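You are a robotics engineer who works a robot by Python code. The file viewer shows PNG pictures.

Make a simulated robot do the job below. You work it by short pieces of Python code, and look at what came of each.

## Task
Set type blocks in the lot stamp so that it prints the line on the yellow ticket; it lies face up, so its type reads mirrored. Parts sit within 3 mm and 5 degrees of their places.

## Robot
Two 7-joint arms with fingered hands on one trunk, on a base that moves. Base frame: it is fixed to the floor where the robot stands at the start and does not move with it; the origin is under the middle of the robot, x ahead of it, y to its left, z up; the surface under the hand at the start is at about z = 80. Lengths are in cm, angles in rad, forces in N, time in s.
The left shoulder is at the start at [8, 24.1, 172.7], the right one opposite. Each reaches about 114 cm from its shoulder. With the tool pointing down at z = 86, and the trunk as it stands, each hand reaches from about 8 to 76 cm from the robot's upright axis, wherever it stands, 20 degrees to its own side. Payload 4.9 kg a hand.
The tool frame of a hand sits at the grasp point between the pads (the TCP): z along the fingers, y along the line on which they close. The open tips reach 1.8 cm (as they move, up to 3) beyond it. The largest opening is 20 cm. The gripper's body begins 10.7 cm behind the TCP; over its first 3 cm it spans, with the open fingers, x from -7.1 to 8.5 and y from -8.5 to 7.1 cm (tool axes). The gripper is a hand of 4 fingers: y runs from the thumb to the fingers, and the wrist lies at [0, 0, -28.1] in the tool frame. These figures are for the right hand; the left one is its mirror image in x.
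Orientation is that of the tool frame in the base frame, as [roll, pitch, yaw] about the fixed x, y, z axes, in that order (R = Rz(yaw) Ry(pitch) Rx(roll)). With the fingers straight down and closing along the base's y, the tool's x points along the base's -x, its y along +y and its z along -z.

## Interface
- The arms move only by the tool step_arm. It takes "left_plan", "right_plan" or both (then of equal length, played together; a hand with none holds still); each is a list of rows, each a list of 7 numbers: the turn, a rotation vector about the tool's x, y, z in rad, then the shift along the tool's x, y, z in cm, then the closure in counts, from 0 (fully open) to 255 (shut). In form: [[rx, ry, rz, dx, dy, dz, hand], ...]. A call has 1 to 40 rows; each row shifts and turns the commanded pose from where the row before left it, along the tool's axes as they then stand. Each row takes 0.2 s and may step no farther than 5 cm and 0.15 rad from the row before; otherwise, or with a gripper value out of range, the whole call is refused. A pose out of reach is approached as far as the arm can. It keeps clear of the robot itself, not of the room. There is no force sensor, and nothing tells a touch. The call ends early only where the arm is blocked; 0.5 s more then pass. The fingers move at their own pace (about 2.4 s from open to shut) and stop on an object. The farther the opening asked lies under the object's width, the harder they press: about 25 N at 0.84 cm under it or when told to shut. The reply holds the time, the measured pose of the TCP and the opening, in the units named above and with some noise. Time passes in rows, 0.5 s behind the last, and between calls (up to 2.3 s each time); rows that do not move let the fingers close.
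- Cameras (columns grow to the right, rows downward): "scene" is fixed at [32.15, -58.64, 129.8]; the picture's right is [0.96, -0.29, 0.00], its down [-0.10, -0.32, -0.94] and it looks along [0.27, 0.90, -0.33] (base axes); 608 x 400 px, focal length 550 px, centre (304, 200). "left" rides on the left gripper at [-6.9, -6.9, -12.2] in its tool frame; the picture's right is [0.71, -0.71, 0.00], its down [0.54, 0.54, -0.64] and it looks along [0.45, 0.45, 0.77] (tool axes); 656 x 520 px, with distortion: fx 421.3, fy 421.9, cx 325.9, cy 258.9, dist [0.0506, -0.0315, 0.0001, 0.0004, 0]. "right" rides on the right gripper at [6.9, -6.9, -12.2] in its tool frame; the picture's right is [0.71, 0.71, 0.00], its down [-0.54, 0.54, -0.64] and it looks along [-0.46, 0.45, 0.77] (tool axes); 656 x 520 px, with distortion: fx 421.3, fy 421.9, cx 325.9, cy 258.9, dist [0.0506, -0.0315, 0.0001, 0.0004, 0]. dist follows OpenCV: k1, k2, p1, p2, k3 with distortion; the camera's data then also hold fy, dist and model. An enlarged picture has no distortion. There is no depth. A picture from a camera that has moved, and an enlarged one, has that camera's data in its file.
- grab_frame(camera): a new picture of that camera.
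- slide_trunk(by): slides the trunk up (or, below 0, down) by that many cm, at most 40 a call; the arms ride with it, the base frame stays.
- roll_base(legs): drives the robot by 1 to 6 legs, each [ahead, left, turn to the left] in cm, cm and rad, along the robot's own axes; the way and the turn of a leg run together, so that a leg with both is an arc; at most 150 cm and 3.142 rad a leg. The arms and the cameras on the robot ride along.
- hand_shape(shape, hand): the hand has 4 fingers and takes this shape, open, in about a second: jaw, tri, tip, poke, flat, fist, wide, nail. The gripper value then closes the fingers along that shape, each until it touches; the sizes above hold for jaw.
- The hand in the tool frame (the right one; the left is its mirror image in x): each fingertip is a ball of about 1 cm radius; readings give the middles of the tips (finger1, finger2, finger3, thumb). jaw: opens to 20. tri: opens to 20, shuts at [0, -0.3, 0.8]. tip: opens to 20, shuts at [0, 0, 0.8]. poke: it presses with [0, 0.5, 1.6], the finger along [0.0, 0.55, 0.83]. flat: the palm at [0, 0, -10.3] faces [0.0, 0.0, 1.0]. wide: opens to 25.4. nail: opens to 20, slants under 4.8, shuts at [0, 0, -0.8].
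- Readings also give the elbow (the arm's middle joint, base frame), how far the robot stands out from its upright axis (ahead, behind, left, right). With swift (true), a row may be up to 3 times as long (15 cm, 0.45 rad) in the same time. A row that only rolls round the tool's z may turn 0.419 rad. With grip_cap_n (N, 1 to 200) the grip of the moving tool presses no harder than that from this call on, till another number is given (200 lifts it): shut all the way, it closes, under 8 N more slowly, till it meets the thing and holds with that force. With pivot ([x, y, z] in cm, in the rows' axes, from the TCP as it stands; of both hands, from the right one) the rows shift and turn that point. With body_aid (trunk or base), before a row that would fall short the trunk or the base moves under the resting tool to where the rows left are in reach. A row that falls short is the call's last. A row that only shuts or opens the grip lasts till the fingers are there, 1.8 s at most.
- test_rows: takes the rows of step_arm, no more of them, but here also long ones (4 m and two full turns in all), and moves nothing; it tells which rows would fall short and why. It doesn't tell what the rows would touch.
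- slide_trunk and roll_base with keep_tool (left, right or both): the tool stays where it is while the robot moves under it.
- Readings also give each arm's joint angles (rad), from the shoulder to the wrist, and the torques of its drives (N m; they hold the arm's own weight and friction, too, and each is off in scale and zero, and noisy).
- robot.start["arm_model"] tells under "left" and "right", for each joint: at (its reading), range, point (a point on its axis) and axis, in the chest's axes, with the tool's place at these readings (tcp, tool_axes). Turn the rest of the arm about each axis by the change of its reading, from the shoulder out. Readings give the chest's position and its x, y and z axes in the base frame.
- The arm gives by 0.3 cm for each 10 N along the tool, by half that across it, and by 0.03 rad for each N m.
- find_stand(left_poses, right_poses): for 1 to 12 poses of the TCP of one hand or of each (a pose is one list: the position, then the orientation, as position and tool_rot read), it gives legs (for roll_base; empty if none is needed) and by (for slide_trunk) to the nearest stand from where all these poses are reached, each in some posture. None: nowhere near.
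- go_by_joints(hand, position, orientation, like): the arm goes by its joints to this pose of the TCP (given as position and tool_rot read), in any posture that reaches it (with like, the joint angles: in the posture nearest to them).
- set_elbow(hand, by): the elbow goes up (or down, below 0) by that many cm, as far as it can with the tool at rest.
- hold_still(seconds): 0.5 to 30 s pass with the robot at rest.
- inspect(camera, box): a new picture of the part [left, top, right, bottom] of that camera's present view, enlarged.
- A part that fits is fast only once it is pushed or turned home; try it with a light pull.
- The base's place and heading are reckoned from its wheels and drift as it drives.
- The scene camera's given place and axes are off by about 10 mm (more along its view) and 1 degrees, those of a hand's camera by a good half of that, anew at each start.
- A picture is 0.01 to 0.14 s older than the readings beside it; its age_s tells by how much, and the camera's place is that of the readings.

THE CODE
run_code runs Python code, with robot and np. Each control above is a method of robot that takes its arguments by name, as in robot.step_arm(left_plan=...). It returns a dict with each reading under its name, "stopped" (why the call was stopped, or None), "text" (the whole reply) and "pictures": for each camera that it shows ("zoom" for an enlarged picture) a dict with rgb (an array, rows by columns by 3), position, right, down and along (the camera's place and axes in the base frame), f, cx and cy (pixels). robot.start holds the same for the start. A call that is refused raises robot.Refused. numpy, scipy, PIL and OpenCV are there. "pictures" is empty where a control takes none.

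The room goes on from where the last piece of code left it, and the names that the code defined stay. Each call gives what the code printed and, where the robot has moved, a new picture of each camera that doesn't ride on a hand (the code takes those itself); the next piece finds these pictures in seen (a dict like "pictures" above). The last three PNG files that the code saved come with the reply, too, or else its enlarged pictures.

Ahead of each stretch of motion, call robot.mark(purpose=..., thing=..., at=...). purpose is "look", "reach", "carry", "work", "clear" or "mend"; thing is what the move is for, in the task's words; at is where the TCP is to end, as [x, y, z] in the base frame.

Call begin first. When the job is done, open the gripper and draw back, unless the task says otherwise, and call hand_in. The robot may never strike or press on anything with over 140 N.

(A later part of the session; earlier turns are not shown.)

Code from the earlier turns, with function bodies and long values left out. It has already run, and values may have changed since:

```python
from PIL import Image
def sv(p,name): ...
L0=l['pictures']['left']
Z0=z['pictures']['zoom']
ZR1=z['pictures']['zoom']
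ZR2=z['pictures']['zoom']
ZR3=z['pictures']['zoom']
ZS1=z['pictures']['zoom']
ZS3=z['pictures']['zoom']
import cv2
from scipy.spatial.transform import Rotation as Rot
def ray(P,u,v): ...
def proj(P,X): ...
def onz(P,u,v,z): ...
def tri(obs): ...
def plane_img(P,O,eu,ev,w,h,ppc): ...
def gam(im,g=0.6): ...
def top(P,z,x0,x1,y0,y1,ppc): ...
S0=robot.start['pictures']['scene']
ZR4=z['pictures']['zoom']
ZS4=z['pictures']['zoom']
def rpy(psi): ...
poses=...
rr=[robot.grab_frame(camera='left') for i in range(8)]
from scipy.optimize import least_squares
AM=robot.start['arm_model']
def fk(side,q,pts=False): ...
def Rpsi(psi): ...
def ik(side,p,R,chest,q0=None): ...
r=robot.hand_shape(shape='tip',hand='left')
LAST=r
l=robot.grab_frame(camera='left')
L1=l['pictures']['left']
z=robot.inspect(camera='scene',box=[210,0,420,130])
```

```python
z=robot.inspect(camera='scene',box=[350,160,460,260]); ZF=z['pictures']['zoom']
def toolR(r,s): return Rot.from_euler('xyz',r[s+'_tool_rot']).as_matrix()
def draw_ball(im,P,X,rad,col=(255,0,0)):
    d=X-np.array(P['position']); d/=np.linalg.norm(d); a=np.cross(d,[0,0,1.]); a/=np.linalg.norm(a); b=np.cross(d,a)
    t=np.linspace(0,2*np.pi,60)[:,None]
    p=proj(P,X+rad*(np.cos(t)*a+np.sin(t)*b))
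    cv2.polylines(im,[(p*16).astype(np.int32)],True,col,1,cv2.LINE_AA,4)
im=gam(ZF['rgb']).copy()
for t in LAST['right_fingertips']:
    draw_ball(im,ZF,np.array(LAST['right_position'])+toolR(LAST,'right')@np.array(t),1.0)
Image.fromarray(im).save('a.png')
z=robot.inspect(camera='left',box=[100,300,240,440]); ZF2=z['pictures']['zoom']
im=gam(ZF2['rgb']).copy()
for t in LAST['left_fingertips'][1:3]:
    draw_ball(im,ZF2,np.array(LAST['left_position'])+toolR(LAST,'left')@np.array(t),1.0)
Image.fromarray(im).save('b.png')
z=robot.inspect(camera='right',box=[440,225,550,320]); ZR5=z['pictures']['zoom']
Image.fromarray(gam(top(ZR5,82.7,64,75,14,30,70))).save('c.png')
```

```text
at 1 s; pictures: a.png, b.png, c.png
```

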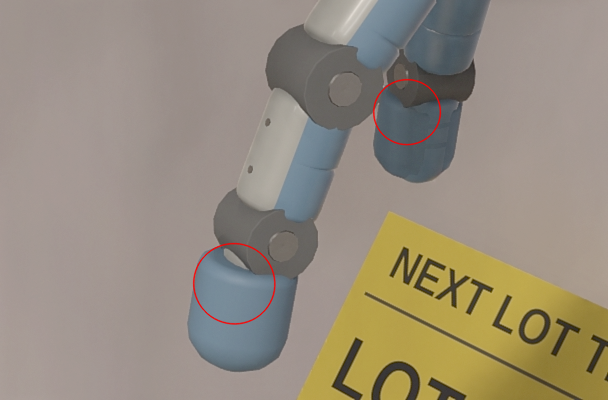

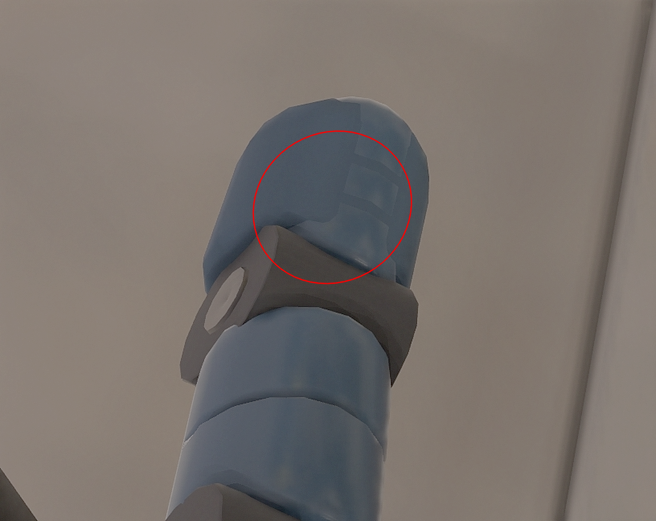

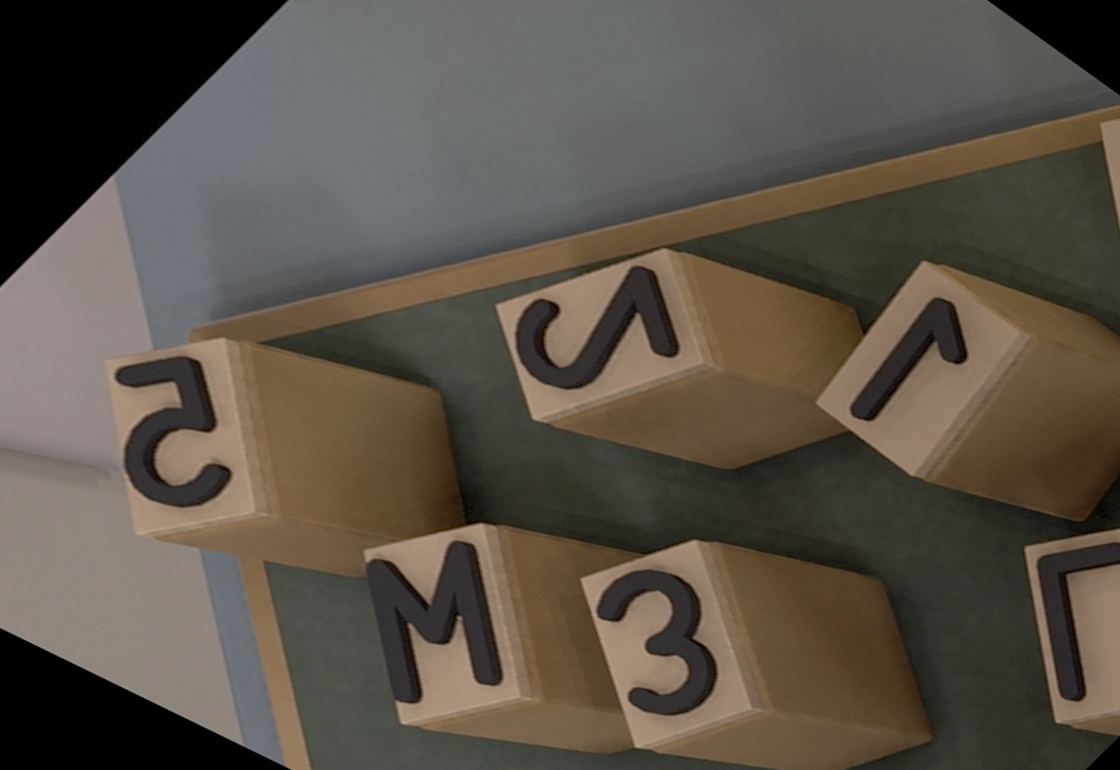

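```python
from scipy.spatial.transform import Slerp
print(L0['position'],L1['position'],L0['along'],L1['along'])
CMD={'left':[np.array([64.56,41.935,118.28]),Rot.from_euler('xyz',[np.pi,-0.002,-3.1413]).as_matrix(),0],
     'right':[np.array([65.72,-12.52,109.43]),Rot.from_euler('xyz',[-3.14,-0.002,-3.141]).as_matrix(),0]}
def cnt(w): return float(np.clip(255*(1-w/20.),0,255))
def RH(psi,ty=0,tx=0):
    # heading psi (deg), then tilts about the tool's y and x (deg)
    return Rpsi(psi)@Rot.from_euler('y',ty,degrees=True).as_matrix()@Rot.from_euler('x',tx,degrees=True).as_matrix()
def rows_from(side,poses):
    p,R,g=CMD[side]; rows=[]
    for (p2,R2,g2) in poses:
        rows.append(list(Rot.from_matrix(R.T@R2).as_rotvec())+list(R.T@(p2-p))+[int(round(g2))]); p,R=p2,R2
    return [[float(x) for x in r] for r in rows]
def seg(side,p2,R2,g2,n,start=None,ease=True):
    p,R,g=CMD[side] if start is None else start
    s=np.arange(1,n+1)/n
    if ease: s=0.5*s+0.5*(0.5-0.5*np.cos(np.pi*s))
    rv=Rot.from_matrix(R.T@R2).as_rotvec()
    return [(p+(np.array(p2)-p)*t,R@Rot.from_rotvec(rv*t).as_matrix(),g+(g2-g)*t) for t in s]
LOG=[]
def go(left=None,right=None,**kw):
    global LAST
    a={}
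    if left: a['left_plan']=rows_from('left',left)
    if right: a['right_plan']=rows_from('right',right)
    r=robot.step_arm(**a,**kw); LAST=r
    if left: CMD['left']=list(left[-1])
    if right: CMD['right']=list(right[-1])
    rep(r); return r
def rep(r):
    p,R,g=CMD['left']; Rm=toolR(r,'left')
    print('t',r['t'],'stopped',r['stopped'],'pos',r['left_position'],'err',np.array(r['left_position'])-p,'roterr(mrad)',1000*Rot.from_matrix(Rm@R.T).as_rotvec(),'w',r['left_width'])
    print(' tips',r['left_fingertips'],' q',r['left_joint angles'],' tau',r['left_joint torques'],'chest',r['chest position'])
    LOG.append((r,p.copy(),R.copy()))
n=10
Lp=seg('left',[70.0,21.5,108.0],RH(18),cnt(3.0),n+2)
Rp=seg('right',[65.7,-27,117.5],CMD['right'][1],0,n+2)
print(robot.test_rows(left_plan=rows_from('left',Lp),right_plan=rows_from('right',Rp))['text'])
```

```text
[ 71.36  35.14 130.69] [ 71.38  35.18 130.68] [-0.46  0.46 -0.77] [-0.46  0.45 -0.77]
every row is in reach
left fingertips at the last pose, as now bent (base frame): [[74.2, 7.7, 109.4], [80.3, 24.8, 107.4], [65.4, 35.1, 109.4], [59.3, 18.0, 107.4]]
right fingertips at the last pose, as now bent (base frame): [[54.7, -27.1, 116.8], [65.6, -16.2, 116.8], [76.5, -27.1, 116.8], [65.6, -38.1, 116.8]]
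at 1 s; pictures: scene
```

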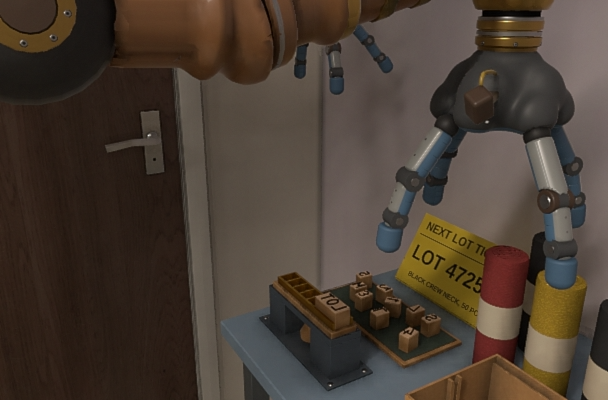

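```python
robot.mark(purpose='reach',thing='type block 2',at=[71,21,83])
r=go(left=Lp,right=Rp)
print(r['right_position'],r['right_joint angles'])
VIEWS={}
def snap(name):
    P=robot.grab_frame(camera='left')['pictures']['left']
    VIEWS[name]={'P':P,'r':LAST,'cmd':(CMD['left'][0].copy(),CMD['left'][1].copy()),'zoom':[]}
    Rm=toolR(LAST,'left')
    print('cam in tool',Rm.T@(P['position']-np.array(LAST['left_position'])),(Rm.T@P['along']).round(4).tolist())
    return P
P=snap('v1'); Image.fromarray(gam(P['rgb'])).save('a.png')
z=robot.inspect(camera='scene',box=[330,40,500,160]); ZS5=z['pictures']['zoom']; Image.fromarray(gam(ZS5['rgb'])).save('b.png')
```

```text
t 4.7 stopped None pos [69.9, 21.32, 108.09] err [-0.1  -0.18  0.09] roterr(mrad) [-1.41 -2.13  0.05] w 3.12
 tips [[-14.37, -0.01, -0.96], [-0.02, 2.22, 0.68], [14.26, -0.06, -0.98], [-0.02, -2.47, 0.8]]  q [-0.103, 0.37, 0.082, 1.4, -0.028, -1.761, 0.335]  tau [0.33, 24.65, -0.9, 13.78, 0.12, -0.01, 0.17] chest [0.82, 0.02, 172.67]
[65.7, -27.15, 117.44] [0.201, 0.33, -0.185, 1.696, 0.065, -2.018, -1.567]
cam in tool [ -6.79  -6.79 -12.24] [0.4538, 0.4557, 0.7657]
at 5 s; pictures: scene, a.png, b.png
```

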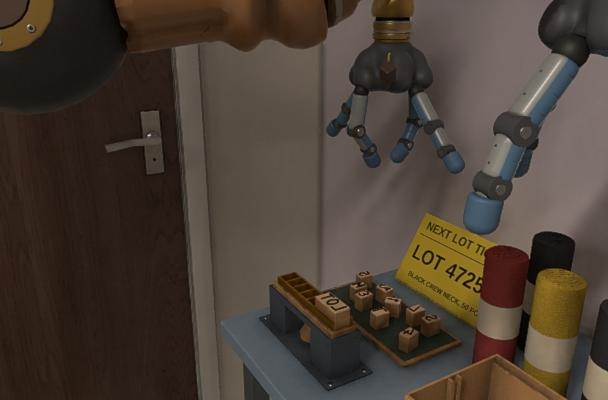

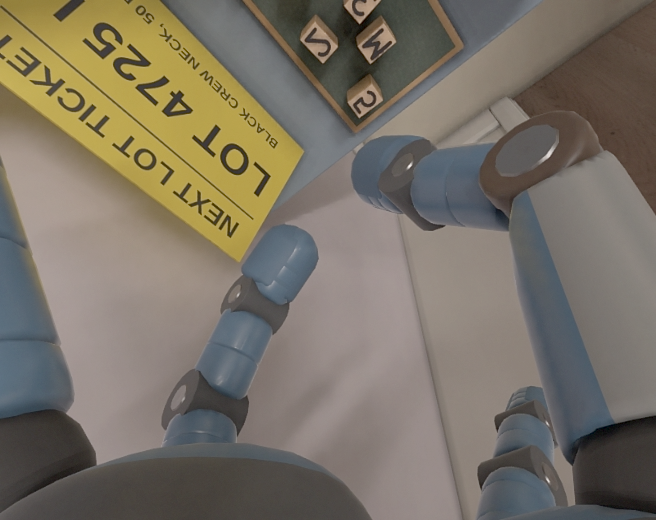

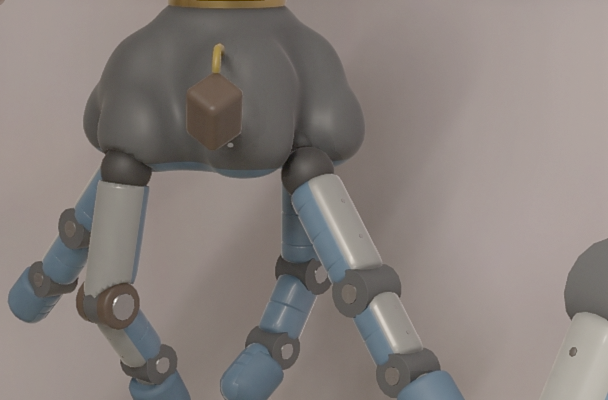

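```python
def zoom(name,box,cam='left'):
    Z=robot.inspect(camera=cam,box=[int(b) for b in box])['pictures']['zoom']
    if name: VIEWS[name]['zoom'].append(Z)
    return Z
Z=zoom('v1',[0,0,160,120]); Image.fromarray(gam(Z['rgb'])).save('a.png')
Z=zoom('v1',[260,0,430,135]); ZV1=Z; Image.fromarray(gam(Z['rgb'])).save('b.png')
Z=zoom('v1',[200,100,460,340]); ZV1f=Z
im=gam(Z['rgb']).copy()
for t in LAST['left_fingertips'][1::2]:
    draw_ball(im,Z,np.array(LAST['left_position'])+toolR(LAST,'left')@np.array(t),1.0)
Image.fromarray(im).save('c.png')
```

```text
at 5 s; pictures: a.png, b.png, c.png
```

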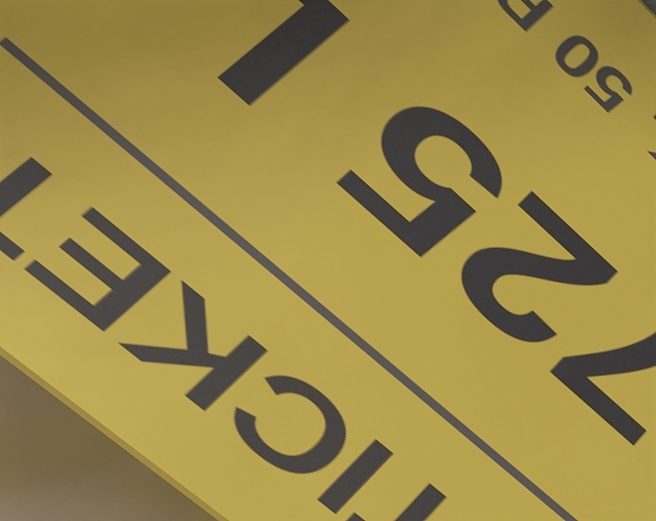

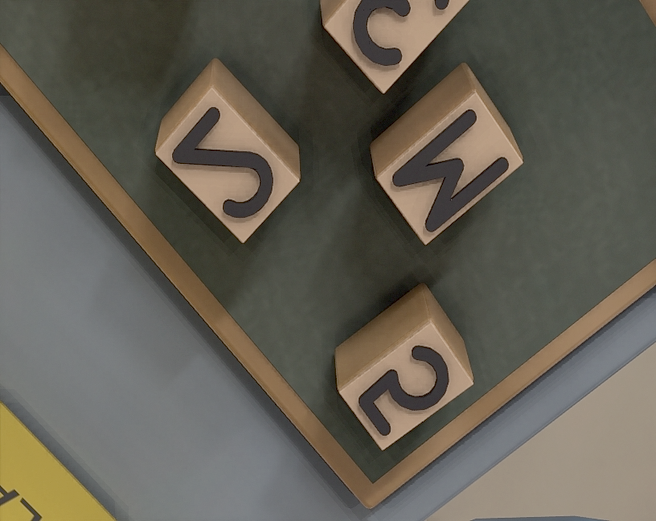

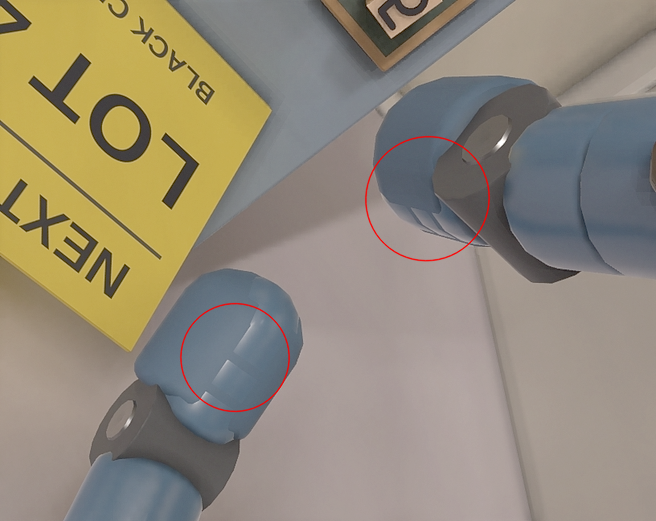

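```python
r=robot.slide_trunk(by=-13); LAST=r
CMD['left'][0]=CMD['left'][0]+np.array([0,0,-13.]); CMD['right'][0]=CMD['right'][0]+np.array([0,0,-13.])
rep(r); print(r['right_position'], r['chest axes'])
P=snap('v2'); Image.fromarray(gam(P['rgb'])).save('a.png')
Z=zoom('v2',[220,0,460,190]); ZV2=Z; Image.fromarray(gam(Z['rgb'])).save('b.png')
ZS6=zoom(None,[320,130,480,240],'scene'); Image.fromarray(gam(ZS6['rgb'])).save('c.png')
```

```text
t 6.8 stopped None pos [69.78, 21.38, 95.19] err [-0.22 -0.12  0.19] roterr(mrad) [-1.41 -2.13  0.05] w 2.94
 tips [[-14.37, -0.01, -0.96], [0.01, 2.39, 0.75], [14.38, -0.02, -1.13], [-0.02, -2.47, 0.8]]  q [-0.101, 0.37, 0.08, 1.396, -0.028, -1.758, 0.335]  tau [0.19, 24.3, -1.31, 13.37, 0.09, 0.12, 0.13] chest [0.55, -0.11, 159.94]
[65.55, -27.27, 104.5] [[1.0, 0.0, -0.0041], [0.0, 1.0, 0.0003], [0.0041, -0.0003, 1.0]]
cam in tool [ -6.81  -6.69 -12.19] [0.4544, 0.4552, 0.7657]
at 7 s; pictures: scene, a.png, b.png, c.png
```

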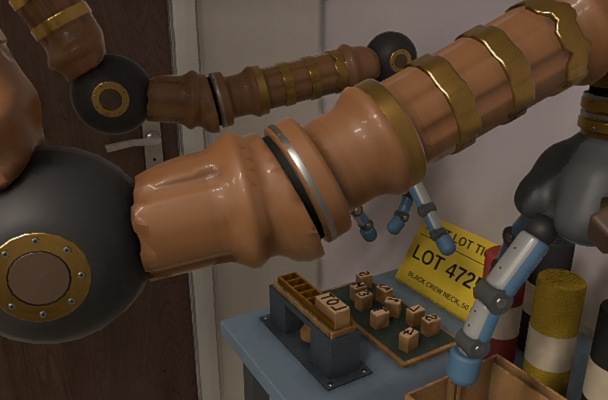

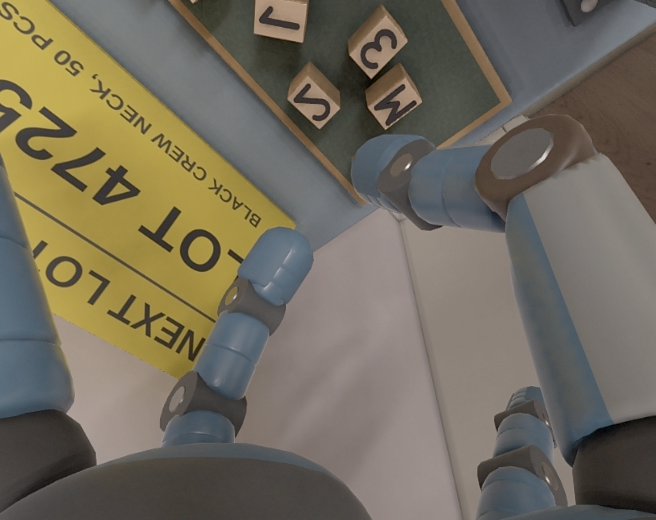

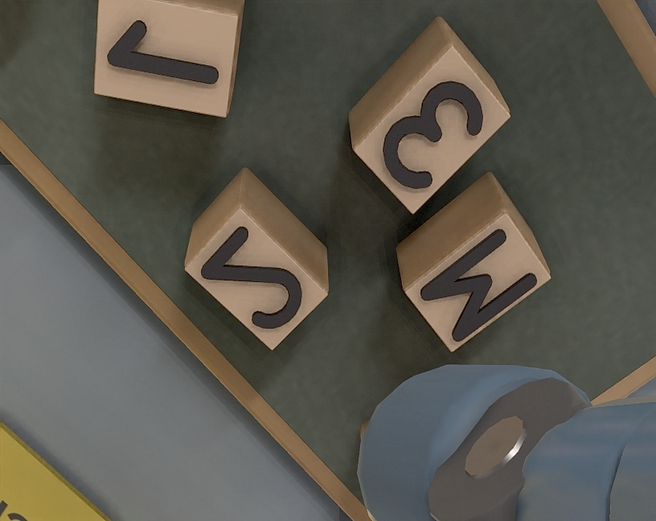

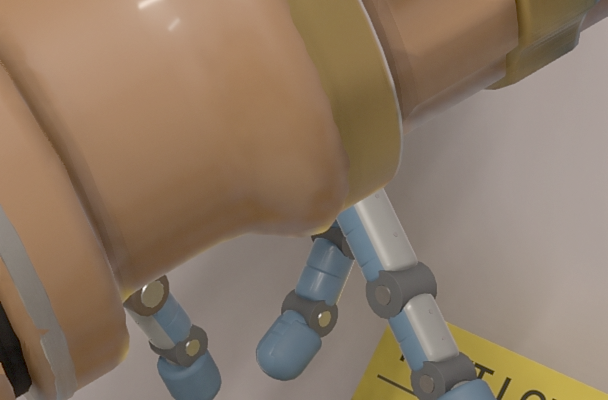

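```python
Z=zoom('v2',[260,50,370,137]); ZV2b=Z; Image.fromarray(gam(Z['rgb'])).resize((1312,1042),Image.LANCZOS).save('a.png')
ZS7=zoom(None,[345,265,425,325],'scene'); Image.fromarray(gam(ZS7['rgb'])).resize((1216,800),Image.LANCZOS).save('b.png')
RR2=robot.grab_frame(camera='right')['pictures']['right']; Image.fromarray(gam(RR2['rgb'])).save('c.png')
print(ZS7['f'],ZV2b['f'])
```

```text
3663.3 2523.3
at 7 s; pictures: a.png, b.png, c.png
```

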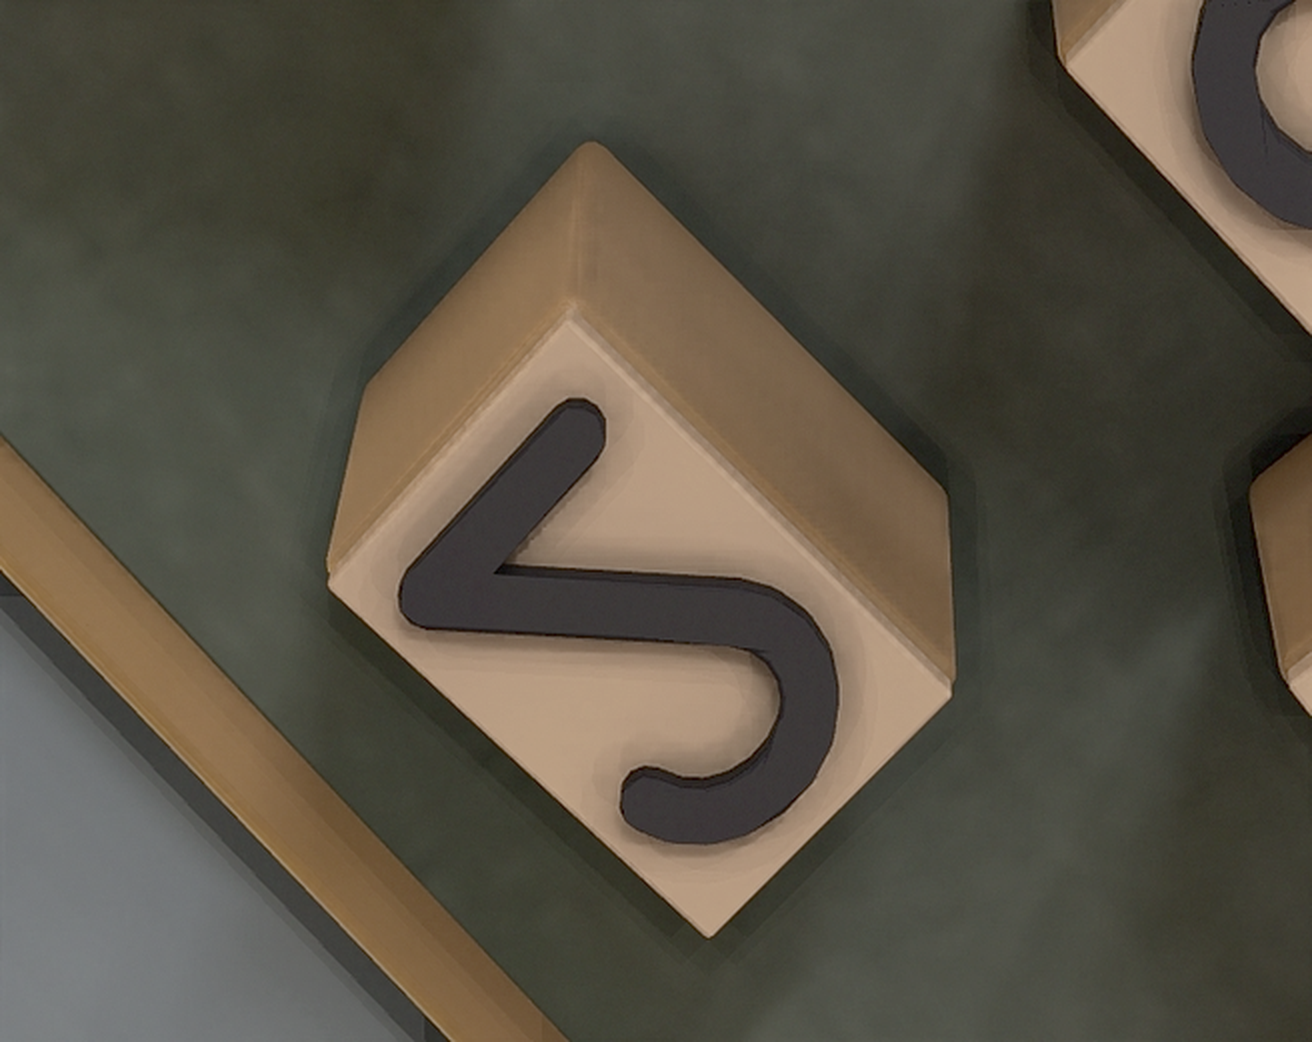

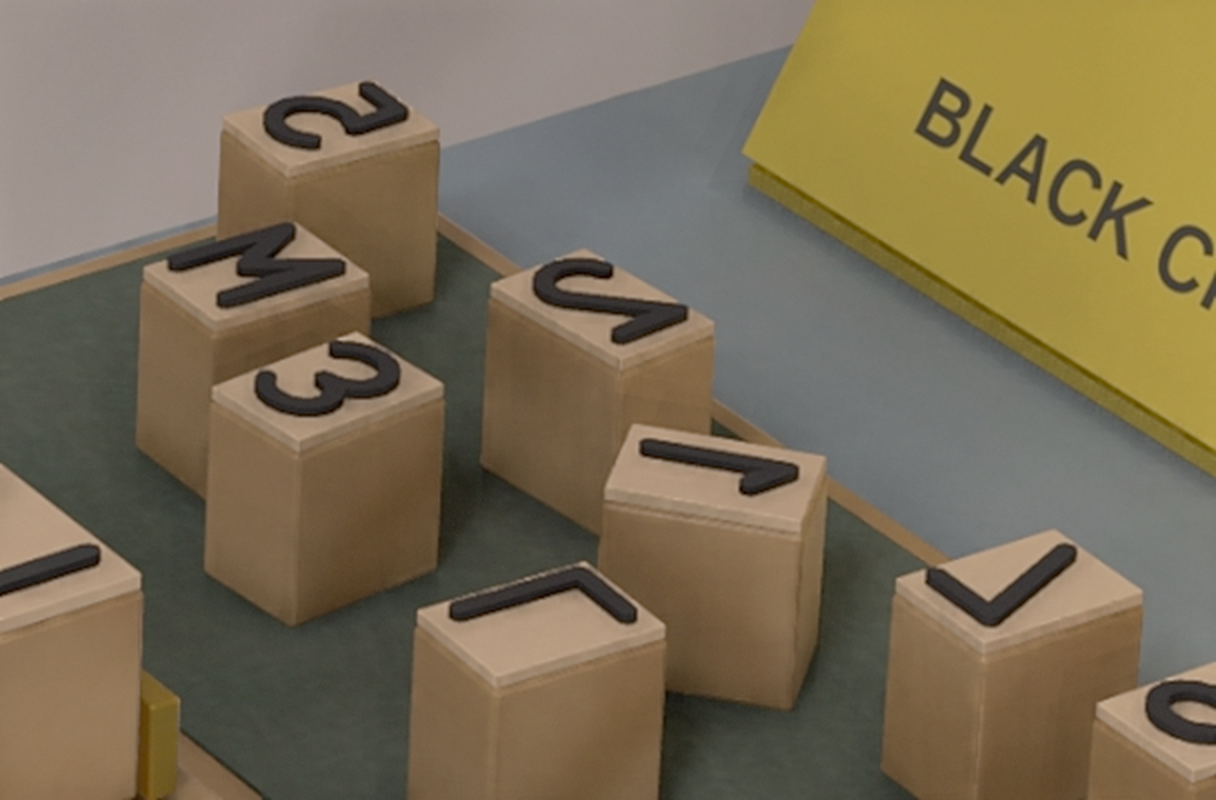

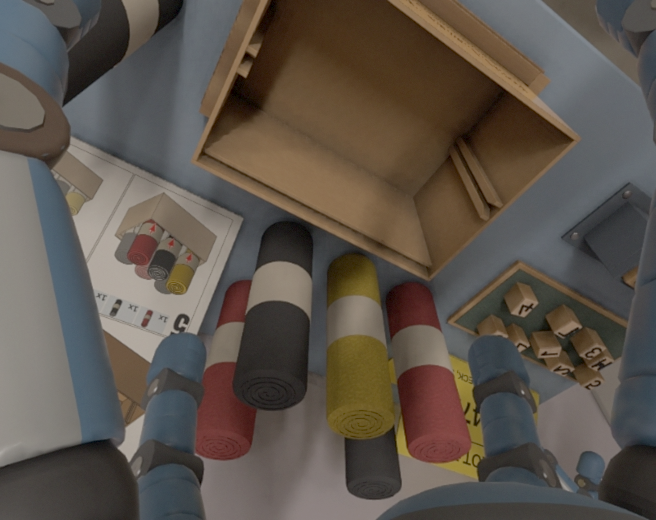

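```python
ZS8=zoom(None,[345,185,445,250],'scene'); Image.fromarray(gam(ZS8['rgb'])).resize((1216,800),Image.LANCZOS).save('a.png')
ZV2t=zoom('v2',[340,90,600,260]); Image.fromarray(gam(ZV2t['rgb'])).resize((1312,1042),Image.LANCZOS).save('b.png')
ZV2f=zoom('v2',[130,215,350,440]); Image.fromarray(gam(ZV2f['rgb'])).resize((1312,1042),Image.LANCZOS).save('c.png')
```

```text
at 7 s; pictures: a.png, b.png, c.png
```

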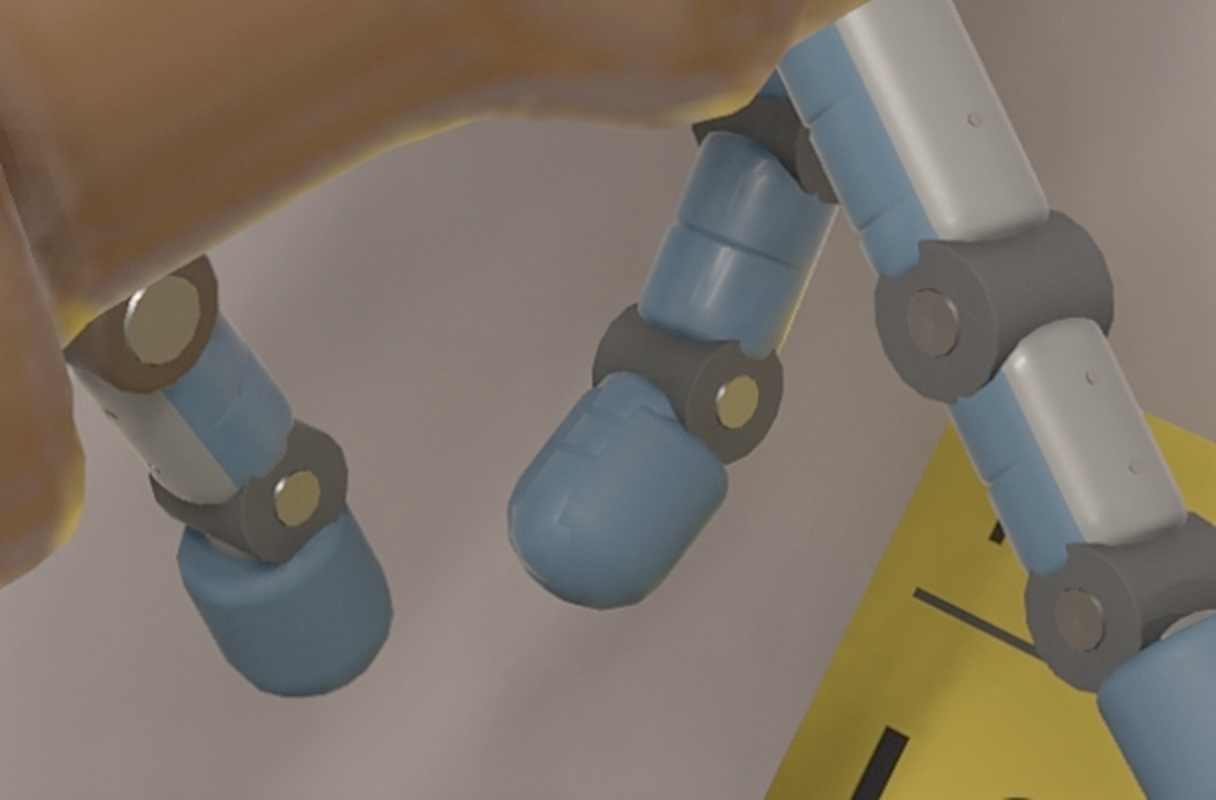

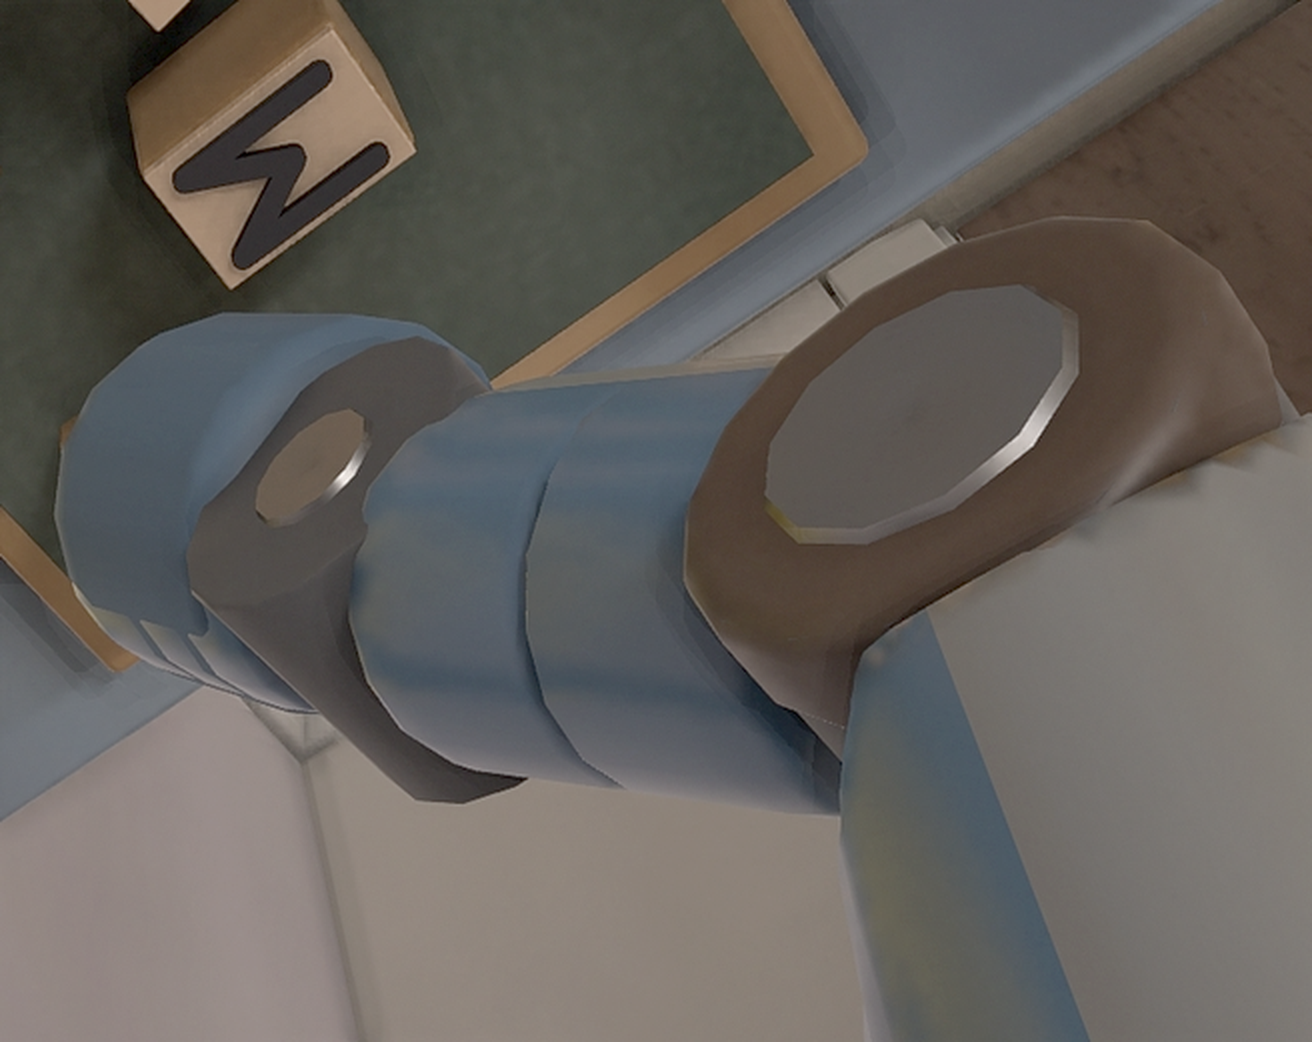

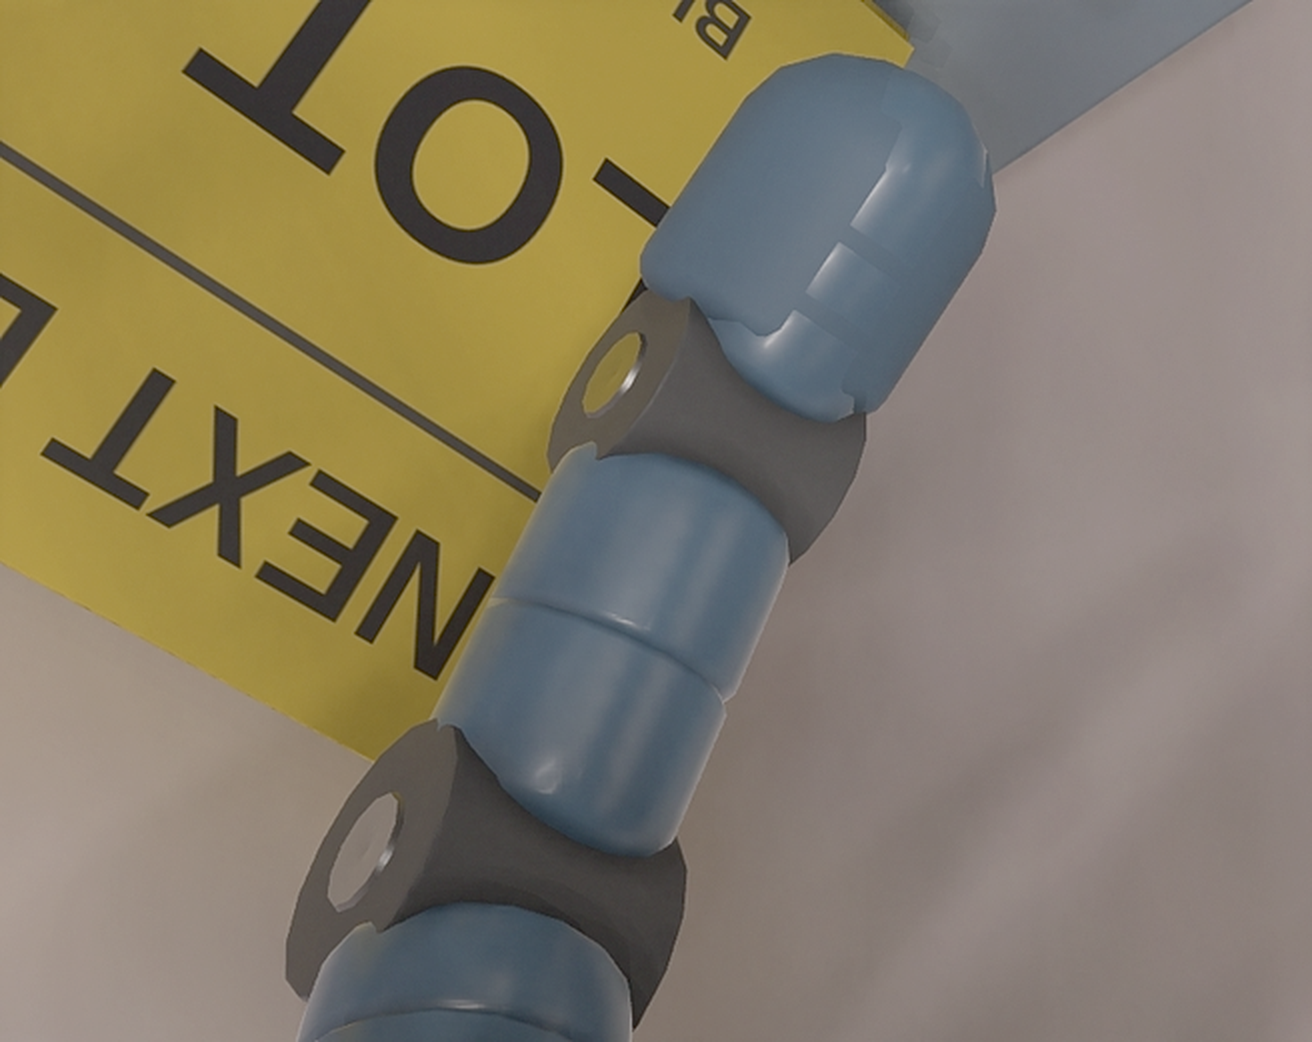

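```python
def cam_R(P):
    M=np.array([P['right'],P['down'],P['along']]).T
    U,_,Vt=np.linalg.svd(M); return U@Vt
def corr(P,c,n=None):
    # c: correction in the camera frame (t, rotvec); n: per-view noise in the base frame
    R=cam_R(P); p=np.array(P['position'])+R@c[:3]; R=R@Rot.from_rotvec(c[3:]).as_matrix()
    if n is not None: p=p+n[:3]; R=Rot.from_rotvec(n[3:]).as_matrix()@R
    Q=dict(P); Q['position']=p; Q['right'],Q['down'],Q['along']=R.T; return Q
BN=['5','M','3','2','1','L','7','S','4']
B0={'5':(68.7,27.4,8),'M':(66.1,23.7,10),'3':(65.7,20.4,198),'2':(70.2,21.4,108),'1':(69.7,16.8,-38),'L':(66.1,14.3,187),'7':(72.2,13.2,190),'S':(73.2,9.9,14),'4':(68.0,7.3,21)}
def bcorner(b,dims,zt,sa,sb,bot):
    t=np.radians(b[2]); a=np.array([np.cos(t),np.sin(t),0]); c=np.array([-np.sin(t),np.cos(t),0])
    return np.array([b[0],b[1],zt-dims[2]*bot])+sa*a*dims[0]/2+sb*c*dims[1]/2
h=lambda L:[((x-0.5)/2,(y-0.5)/2) for x,y in L]
raw=[ # (cam kind, view, P, block, bottom, pts)
('s',None,ZS7,'5',0,h([(221,124),(289,167),(439,128)])),('s',None,ZS7,'5',1,h([(434,301)])),
('s',None,ZS7,'M',0,h([(143,268),(216,322),(369,275)])),('s',None,ZS7,'M',1,h([(136,445)])),
('s',None,ZS7,'3',0,h([(212,388),(298,443),(444,384),(357,331)])),('s',None,ZS7,'3',1,h([(205,569),(294,626),(437,568)])),
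('s',None,ZS7,'2',0,h([(490,286),(584,249),(714,322),(620,362)])),('s',None,ZS7,'2',1,h([(481,465)])),
('s',None,ZS7,'1',0,h([(604,488),(633,423),(826,457),(801,521)])),('s',None,ZS7,'1',1,h([(792,710)])),
('s',None,ZS7,'L',0,h([(417,611),(497,678),(665,626),(585,561)])),
('s',None,ZS7,'7',0,h([(896,579),(983,643),(1142,591),(1056,529)])),('s',None,ZS7,'7',1,h([(881,766)])),
('s',None,ZS1,'4',0,[(321,287),(361,308),(404,281)]),('s',None,ZS1,'4',1,[(357,371),(318,350),(399,342)]),
('s',None,ZS1,'S',0,[(416,222),(447,244),(496,226)]),
('l','v2',ZV2b,'2',0,h([(571,318),(329,583),(709,938),(952,692)])),('l','v2',ZV2b,'2',1,h([(591,139),(366,386),(947,492)])),
('l','v2',ZV2,'1',0,[(95,93),(227,118)]),('l','v2',ZV2,'3',0,[(351,146),(414,214),(510,115)]),('l','v2',ZV2,'3',1,[(440,15)]),
('l','v2',ZV2,'M',0,[(401,286),(452,352),(550,277)]),('l','v2',ZV2,'M',1,[(490,171),(397,247)]),
('l','v1',ZV1,'2',0,[(156,151),(299,176),(244,243)]),('l','v1',ZV1,'2',1,[(215,57)]),('l','v1',ZV1,'M',0,[(373,173),(425,245),(522,161)]),('l','v1',ZV1,'M',1,[(464,62)]),
('l','v1',ZV1,'5',0,[(337,391),(383,450),(473,383)]),('l','v1',ZV1,'5',1,[(425,283)]),('l','v1',ZV1,'3',0,[(322,27),(384,94)]),
('r','r0',ZR1,'4',0,[(259,103),(217,166),(171,151)]),('r','r0',ZR1,'4',1,[(195,39),(154,102)]),
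('r','r0',ZR1,'S',0,[(125,302),(172,250)]),('r','r0',ZR1,'S',1,[(121,183)]),
('r','r0',ZR1,'7',0,[(205,339),(255,293),(165,317)]),('r','r0',ZR1,'7',1,[(205,222)]),
('r','r0',ZR1,'L',0,[(372,260),(431,208),(335,235)]),('r','r0',ZR1,'L',1,[(373,138),(316,188)]),
('r','r0',ZR1,'1',0,[(292,347),(366,343)]),('r','r0',ZR1,'2',0,[(394,425),(431,393)]),
('r','r0',ZR1,'3',0,[(479,352),(530,303)]),('r','r0',ZR1,'3',1,[(468,236)]),
('r','r0',ZR1,'M',0,[(567,360),(510,402)]),('r','r0',ZR1,'5',0,[(495,487),(547,450)]),
]
OBS=[]
for kind,view,P,b,bot,pts in raw:
    C=[(sa,sb) for sa in(1,-1) for sb in (1,-1)]
    pr={c:proj(P,bcorner(B0[b],(2.5,1.8,3.1),82.7,*c,bot))[0] for c in C}
    # offset of this picture from all points of this picture
    OBS.append((kind,view,P,b,bot,np.array(pts,float),pr))
from itertools import product
def assign():
    out=[]
    for P in {id(o[2]):o[2] for o in OBS}.values():
        os_=[o for o in OBS if o[2] is P]
        best=None
        o0=os_[0]
        for c in o0[6]:
            off=o0[5][0]-o0[6][c]
            for it in range(3):
                ds=[min((pt-pr for pr in o[6].values()),key=lambda d:np.linalg.norm(d-off)) for o in os_ for pt in o[5]]
                off=np.mean(ds,0)
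            e=np.mean(np.linalg.norm(np.array(ds)-off,axis=1))
            if best is None or e<best[0]: best=(e,off)
        print(round(best[0],1),best[1])
        for o in os_:
            for pt in o[5]:
                c=min(o[6],key=lambda c:np.linalg.norm(pt-o[6][c]-best[1])); out.append((o[0],o[1],o[2],o[3],c,o[4],pt))
    return out
BO=assign()
FP={ # free points
'tBL':[('s',None,ZS7,h([(741,152)])[0]),('l','v1',ZV1f,(271,112)),('r','r0',ZR3,(568,211))],
'tTL':[('s',None,Z0,(396,26)),('l','v1',ZV1f,(133,351)),('r','r0',ZR3,(531,497))],
'riv1':[('s',None,ZS3,(322,346)),('r','r0',ZR2,(348,75))],
'riv2':[('s',None,ZS3,(436,301)),('r','r0',ZR2,(223,215))],
'LOTnl':[('s',None,ZS4,h([(847,597)])[0]),('r','r0',ZR4,(387,151))],
'LOTnr':[('s',None,ZS4,h([(1020,543)])[0]),('r','r0',ZR4,(286,245))],
'LOTfl':[('s',None,ZS4,h([(615,407)])[0]),('r','r0',ZR4,(543,271))],
'LOTfr':[('s',None,ZS4,h([(782,356)])[0]),('r','r0',ZR4,(445,355))],
'th_d':[('s',None,ZS8,h([(298,498)])[0]),('l','v2',ZV2t,h([(310,465)])[0])],
'th_m':[('s',None,ZS8,h([(165,320)])[0]),('l','v2',ZV2t,h([(914,407)])[0])],
'f2_d':[('s',None,ZS8,h([(739,402)])[0]),('l','v2',ZV2f,h([(610,374)])[0])],
'th_d1':[('s',None,ZS5,(163,365)),('l','v1',ZV1f,(486,137))],
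'f2_d1':[('s',None,ZS5,(287,351)),('l','v1',ZV1f,(121,412))],
}
FN=list(FP); VN=['v1','v2','r0']
def unpack(x):
    d={'s':x[0:6],'l':x[6:12],'r':x[12:18]}; i=18
    for v in VN: d[v]=x[i:i+6]; i+=6
    d['dims']=x[i:i+3]; d['zt']=x[i+3]; i+=4
    for b in BN: d['b'+b]=x[i:i+3]; i+=3
    for f in FN: d[f]=x[i:i+3]; i+=3
    return d
x0=np.r_[np.zeros(18+6*len(VN)),2.5,1.8,3.1,82.7,np.ravel([B0[b] for b in BN]),np.ravel([tri([(o[2],*o[3]) for o in FP[f]])[0] for f in FN])]
def res(x):
    d=unpack(x); r=[]; cache={}
    def C(kind,view,P):
        if id(P) not in cache: cache[id(P)]=corr(P,d[kind],d[view] if view else None)
        return cache[id(P)]
    for kind,view,P,b,c,bot,pt in BO:
        r+=list((proj(C(kind,view,P),bcorner(d['b'+b],d['dims'],d['zt'],*c,bot))[0]-pt)/(2.0 if bot else 1.0))
    for f in FN:
        for kind,view,P,pt in FP[f]: r+=list((proj(C(kind,view,P),d[f])[0]-pt)/1.0)
    r+=list(d['s']/np.r_[[1.]*3,[0.017]*3])+list(d['l']/np.r_[[.5]*3,[0.01]*3])+list(d['r']/np.r_[[.5]*3,[0.01]*3])
    for v in VN: r+=list(d[v]/np.r_[[.06]*3,[0.0015]*3])
    # the distal caps lie symmetric in the tool frame
    rr=VIEWS['v2']['r']; Rm=toolR(rr,'left'); p=np.array(rr['left_position'])+np.array([0.08,0.08,0])
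    a=Rm.T@(d['th_d']-p); b=Rm.T@(d['f2_d']-p)
    r+=[(a[0]-b[0])/0.03,(a[2]-b[2]-0.03)/0.05,(a[1]+b[1]+0.06)/2/0.1]
    return np.array(r)
s=least_squares(res,x0,loss='soft_l1',x_scale='jac'); D=unpack(s.x)
np.set_printoptions(precision=3,suppress=True)
for k,v in D.items(): print(k,v)
rr_=res(s.x); print(np.sqrt(np.mean(rr_**2)),np.sort(abs(rr_))[-8:])
rr=VIEWS['v2']['r']; Rm=toolR(rr,'left'); p=np.array(rr['left_position'])
for f in ('th_d','th_m','f2_d'): print(f,Rm.T@(D[f]-p))
```

```text
5.5 [48.34 12.98]
4.2 [30.52  9.72]
8.0 [-49.55 -76.51]
6.2 [-20.94 -41.47]
6.6 [-20.43 -50.23]
4.0 [1.1  0.62]
s [-0.1   -0.886  0.12  -0.003 -0.007 -0.004]
l [ 0.03   0.078 -0.047 -0.008 -0.001 -0.005]
r [-0.038 -0.377  0.05  -0.014 -0.005 -0.012]
v1 [-0.003  0.01  -0.003  0.     0.     0.   ]
v2 [ 0.003 -0.009  0.004  0.    -0.    -0.   ]
r0 [-0.002 -0.002 -0.003 -0.    -0.     0.   ]
dims [2.493 1.71  2.688]
zt 83.51637616697575
b5 [68.817 26.297 11.62 ]
bM [66.225 22.543 13.047]
b3 [ 65.977  19.43  199.643]
b2 [ 70.286  20.448 109.123]
b1 [ 69.847  16.013 -36.376]
bL [ 66.279  13.362 191.31 ]
b7 [ 72.266  12.434 191.597]
bS [73.253  9.136 14.621]
b4 [68.053  6.484 25.487]
tBL [76.721 29.349 80.368]
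tTL [83.339 31.036 92.436]
riv1 [54.009  2.343 80.276]
riv2 [59.788  3.783 80.293]
LOTnl [55.184  4.239 90.445]
LOTnr [57.629  4.92  90.368]
LOTfl [53.948  9.378 90.382]
LOTfr [56.339 10.001 90.406]
th_d [66.284 19.066 96.35 ]
th_m [63.836 18.102 99.564]
f2_d [74.112 21.603 95.995]
th_d1 [ 66.232  19.041 109.242]
f2_d1 [ 73.905  21.483 108.804]
0.9978391395171088 [3.034 3.25  3.482 3.608 4.298 4.316 4.366 7.966]
th_d [-1.122 -4.038 -1.164]
th_m [-1.289 -6.659 -4.382]
f2_d [-1.129  4.19  -0.796]
at 7 s; pictures: none, as the robot has not moved
```

```python
def cam(kind,view,P,d=None):
    d=d or D
    return corr(P,d[kind],d.get(view) if view else None)
def polyl(im,Q,X,col,closed=True,sc=1):
    p=proj(Q,np.array(X)); p=(p+0.5)*sc-0.5
    cv2.polylines(im,[(p*16).astype(np.int32)],closed,col,1,cv2.LINE_AA,4)
def draw_block(im,Q,b,dims,zt,sc=1):
    cs=[(1,1),(1,-1),(-1,-1),(-1,1)]
    polyl(im,Q,[bcorner(b,dims,zt,*c,0) for c in cs],(255,0,0),True,sc)
    polyl(im,Q,[bcorner(b,dims,zt,*c,1) for c in cs],(0,255,255),True,sc)
def up(P,sc=2): return np.array(Image.fromarray(gam(P['rgb'])).resize((P['rgb'].shape[1]*sc,P['rgb'].shape[0]*sc),Image.LANCZOS))
for (kind,view,P),fn in zip([('s',None,ZS7),('l','v2',ZV2),('r','r0',ZR1)],'abc'):
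    im=up(P); Q=cam(kind,view,P)
    for b in BN: draw_block(im,Q,D['b'+b],D['dims'],D['zt'],2)
    Image.fromarray(im).save(fn+'.png')
for kind,view,P,b,c,bot,pt in BO:
    e=proj(cam(kind,view,P),bcorner(D['b'+b],D['dims'],D['zt'],*c,bot))[0]-pt
    if np.linalg.norm(e)>2.5: print(kind,view,b,c,bot,pt,e)
for f in FN:
    print(f,[ (proj(cam(k,v,P),D[f])[0]-pt).round(1) for k,v,P,pt in FP[f]])
```

```text
s None 5 (-1, 1) 0 [110.25  61.75] [-0.137 -3.482]
l v2 2 (-1, -1) 1 [182.75 192.75] [0.394 3.544]
l v2 3 (-1, 1) 0 [351. 146.] [2.197 4.316]
l v2 M (1, -1) 0 [401. 286.] [3.001 4.298]
l v1 2 (1, 1) 0 [299. 176.] [0.787 3.608]
l v1 M (1, -1) 0 [373. 173.] [2.617 3.034]
l v1 5 (-1, -1) 1 [425. 283.] [-3.744 -0.744]
r r0 1 (-1, 1) 0 [366. 343.] [-0.319 -3.25 ]
r r0 2 (1, -1) 0 [394. 425.] [ 4.366 -0.464]
r r0 3 (1, 1) 1 [468. 236.] [-3.306  0.281]
tBL [array([0.4, 0.5]), array([ 0.2, -0.2]), array([0.7, 1.4])]
tTL [array([-0.4, -0.7]), array([0., 0.]), array([-0.2, -0.2])]
riv1 [array([0.2, 0.1]), array([0.2, 0. ])]
riv2 [array([0.3, 0.1]), array([0.2, 0. ])]
LOTnl [array([0.1, 0.1]), array([0.1, 0. ])]
LOTnr [array([0.5, 0.3]), array([0.5, 0.1])]
LOTfl [array([-0.1, -0.1]), array([-0.1, -0. ])]
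LOTfr [array([-0.7, -0.6]), array([-0.7, -0.3])]
th_d [array([0.4, 1. ]), array([0.1, 0.1])]
th_m [array([-0.1, -0.1]), array([-0., -0.])]
f2_d [array([-0.1, -1.2]), array([-0. , -0.1])]
th_d1 [array([-0.1, -0. ]), array([-0., -0.])]
f2_d1 [array([-0.2,  0.1]), array([-0.1,  0. ])]
at 7 s; pictures: a.png, b.png, c.png
```

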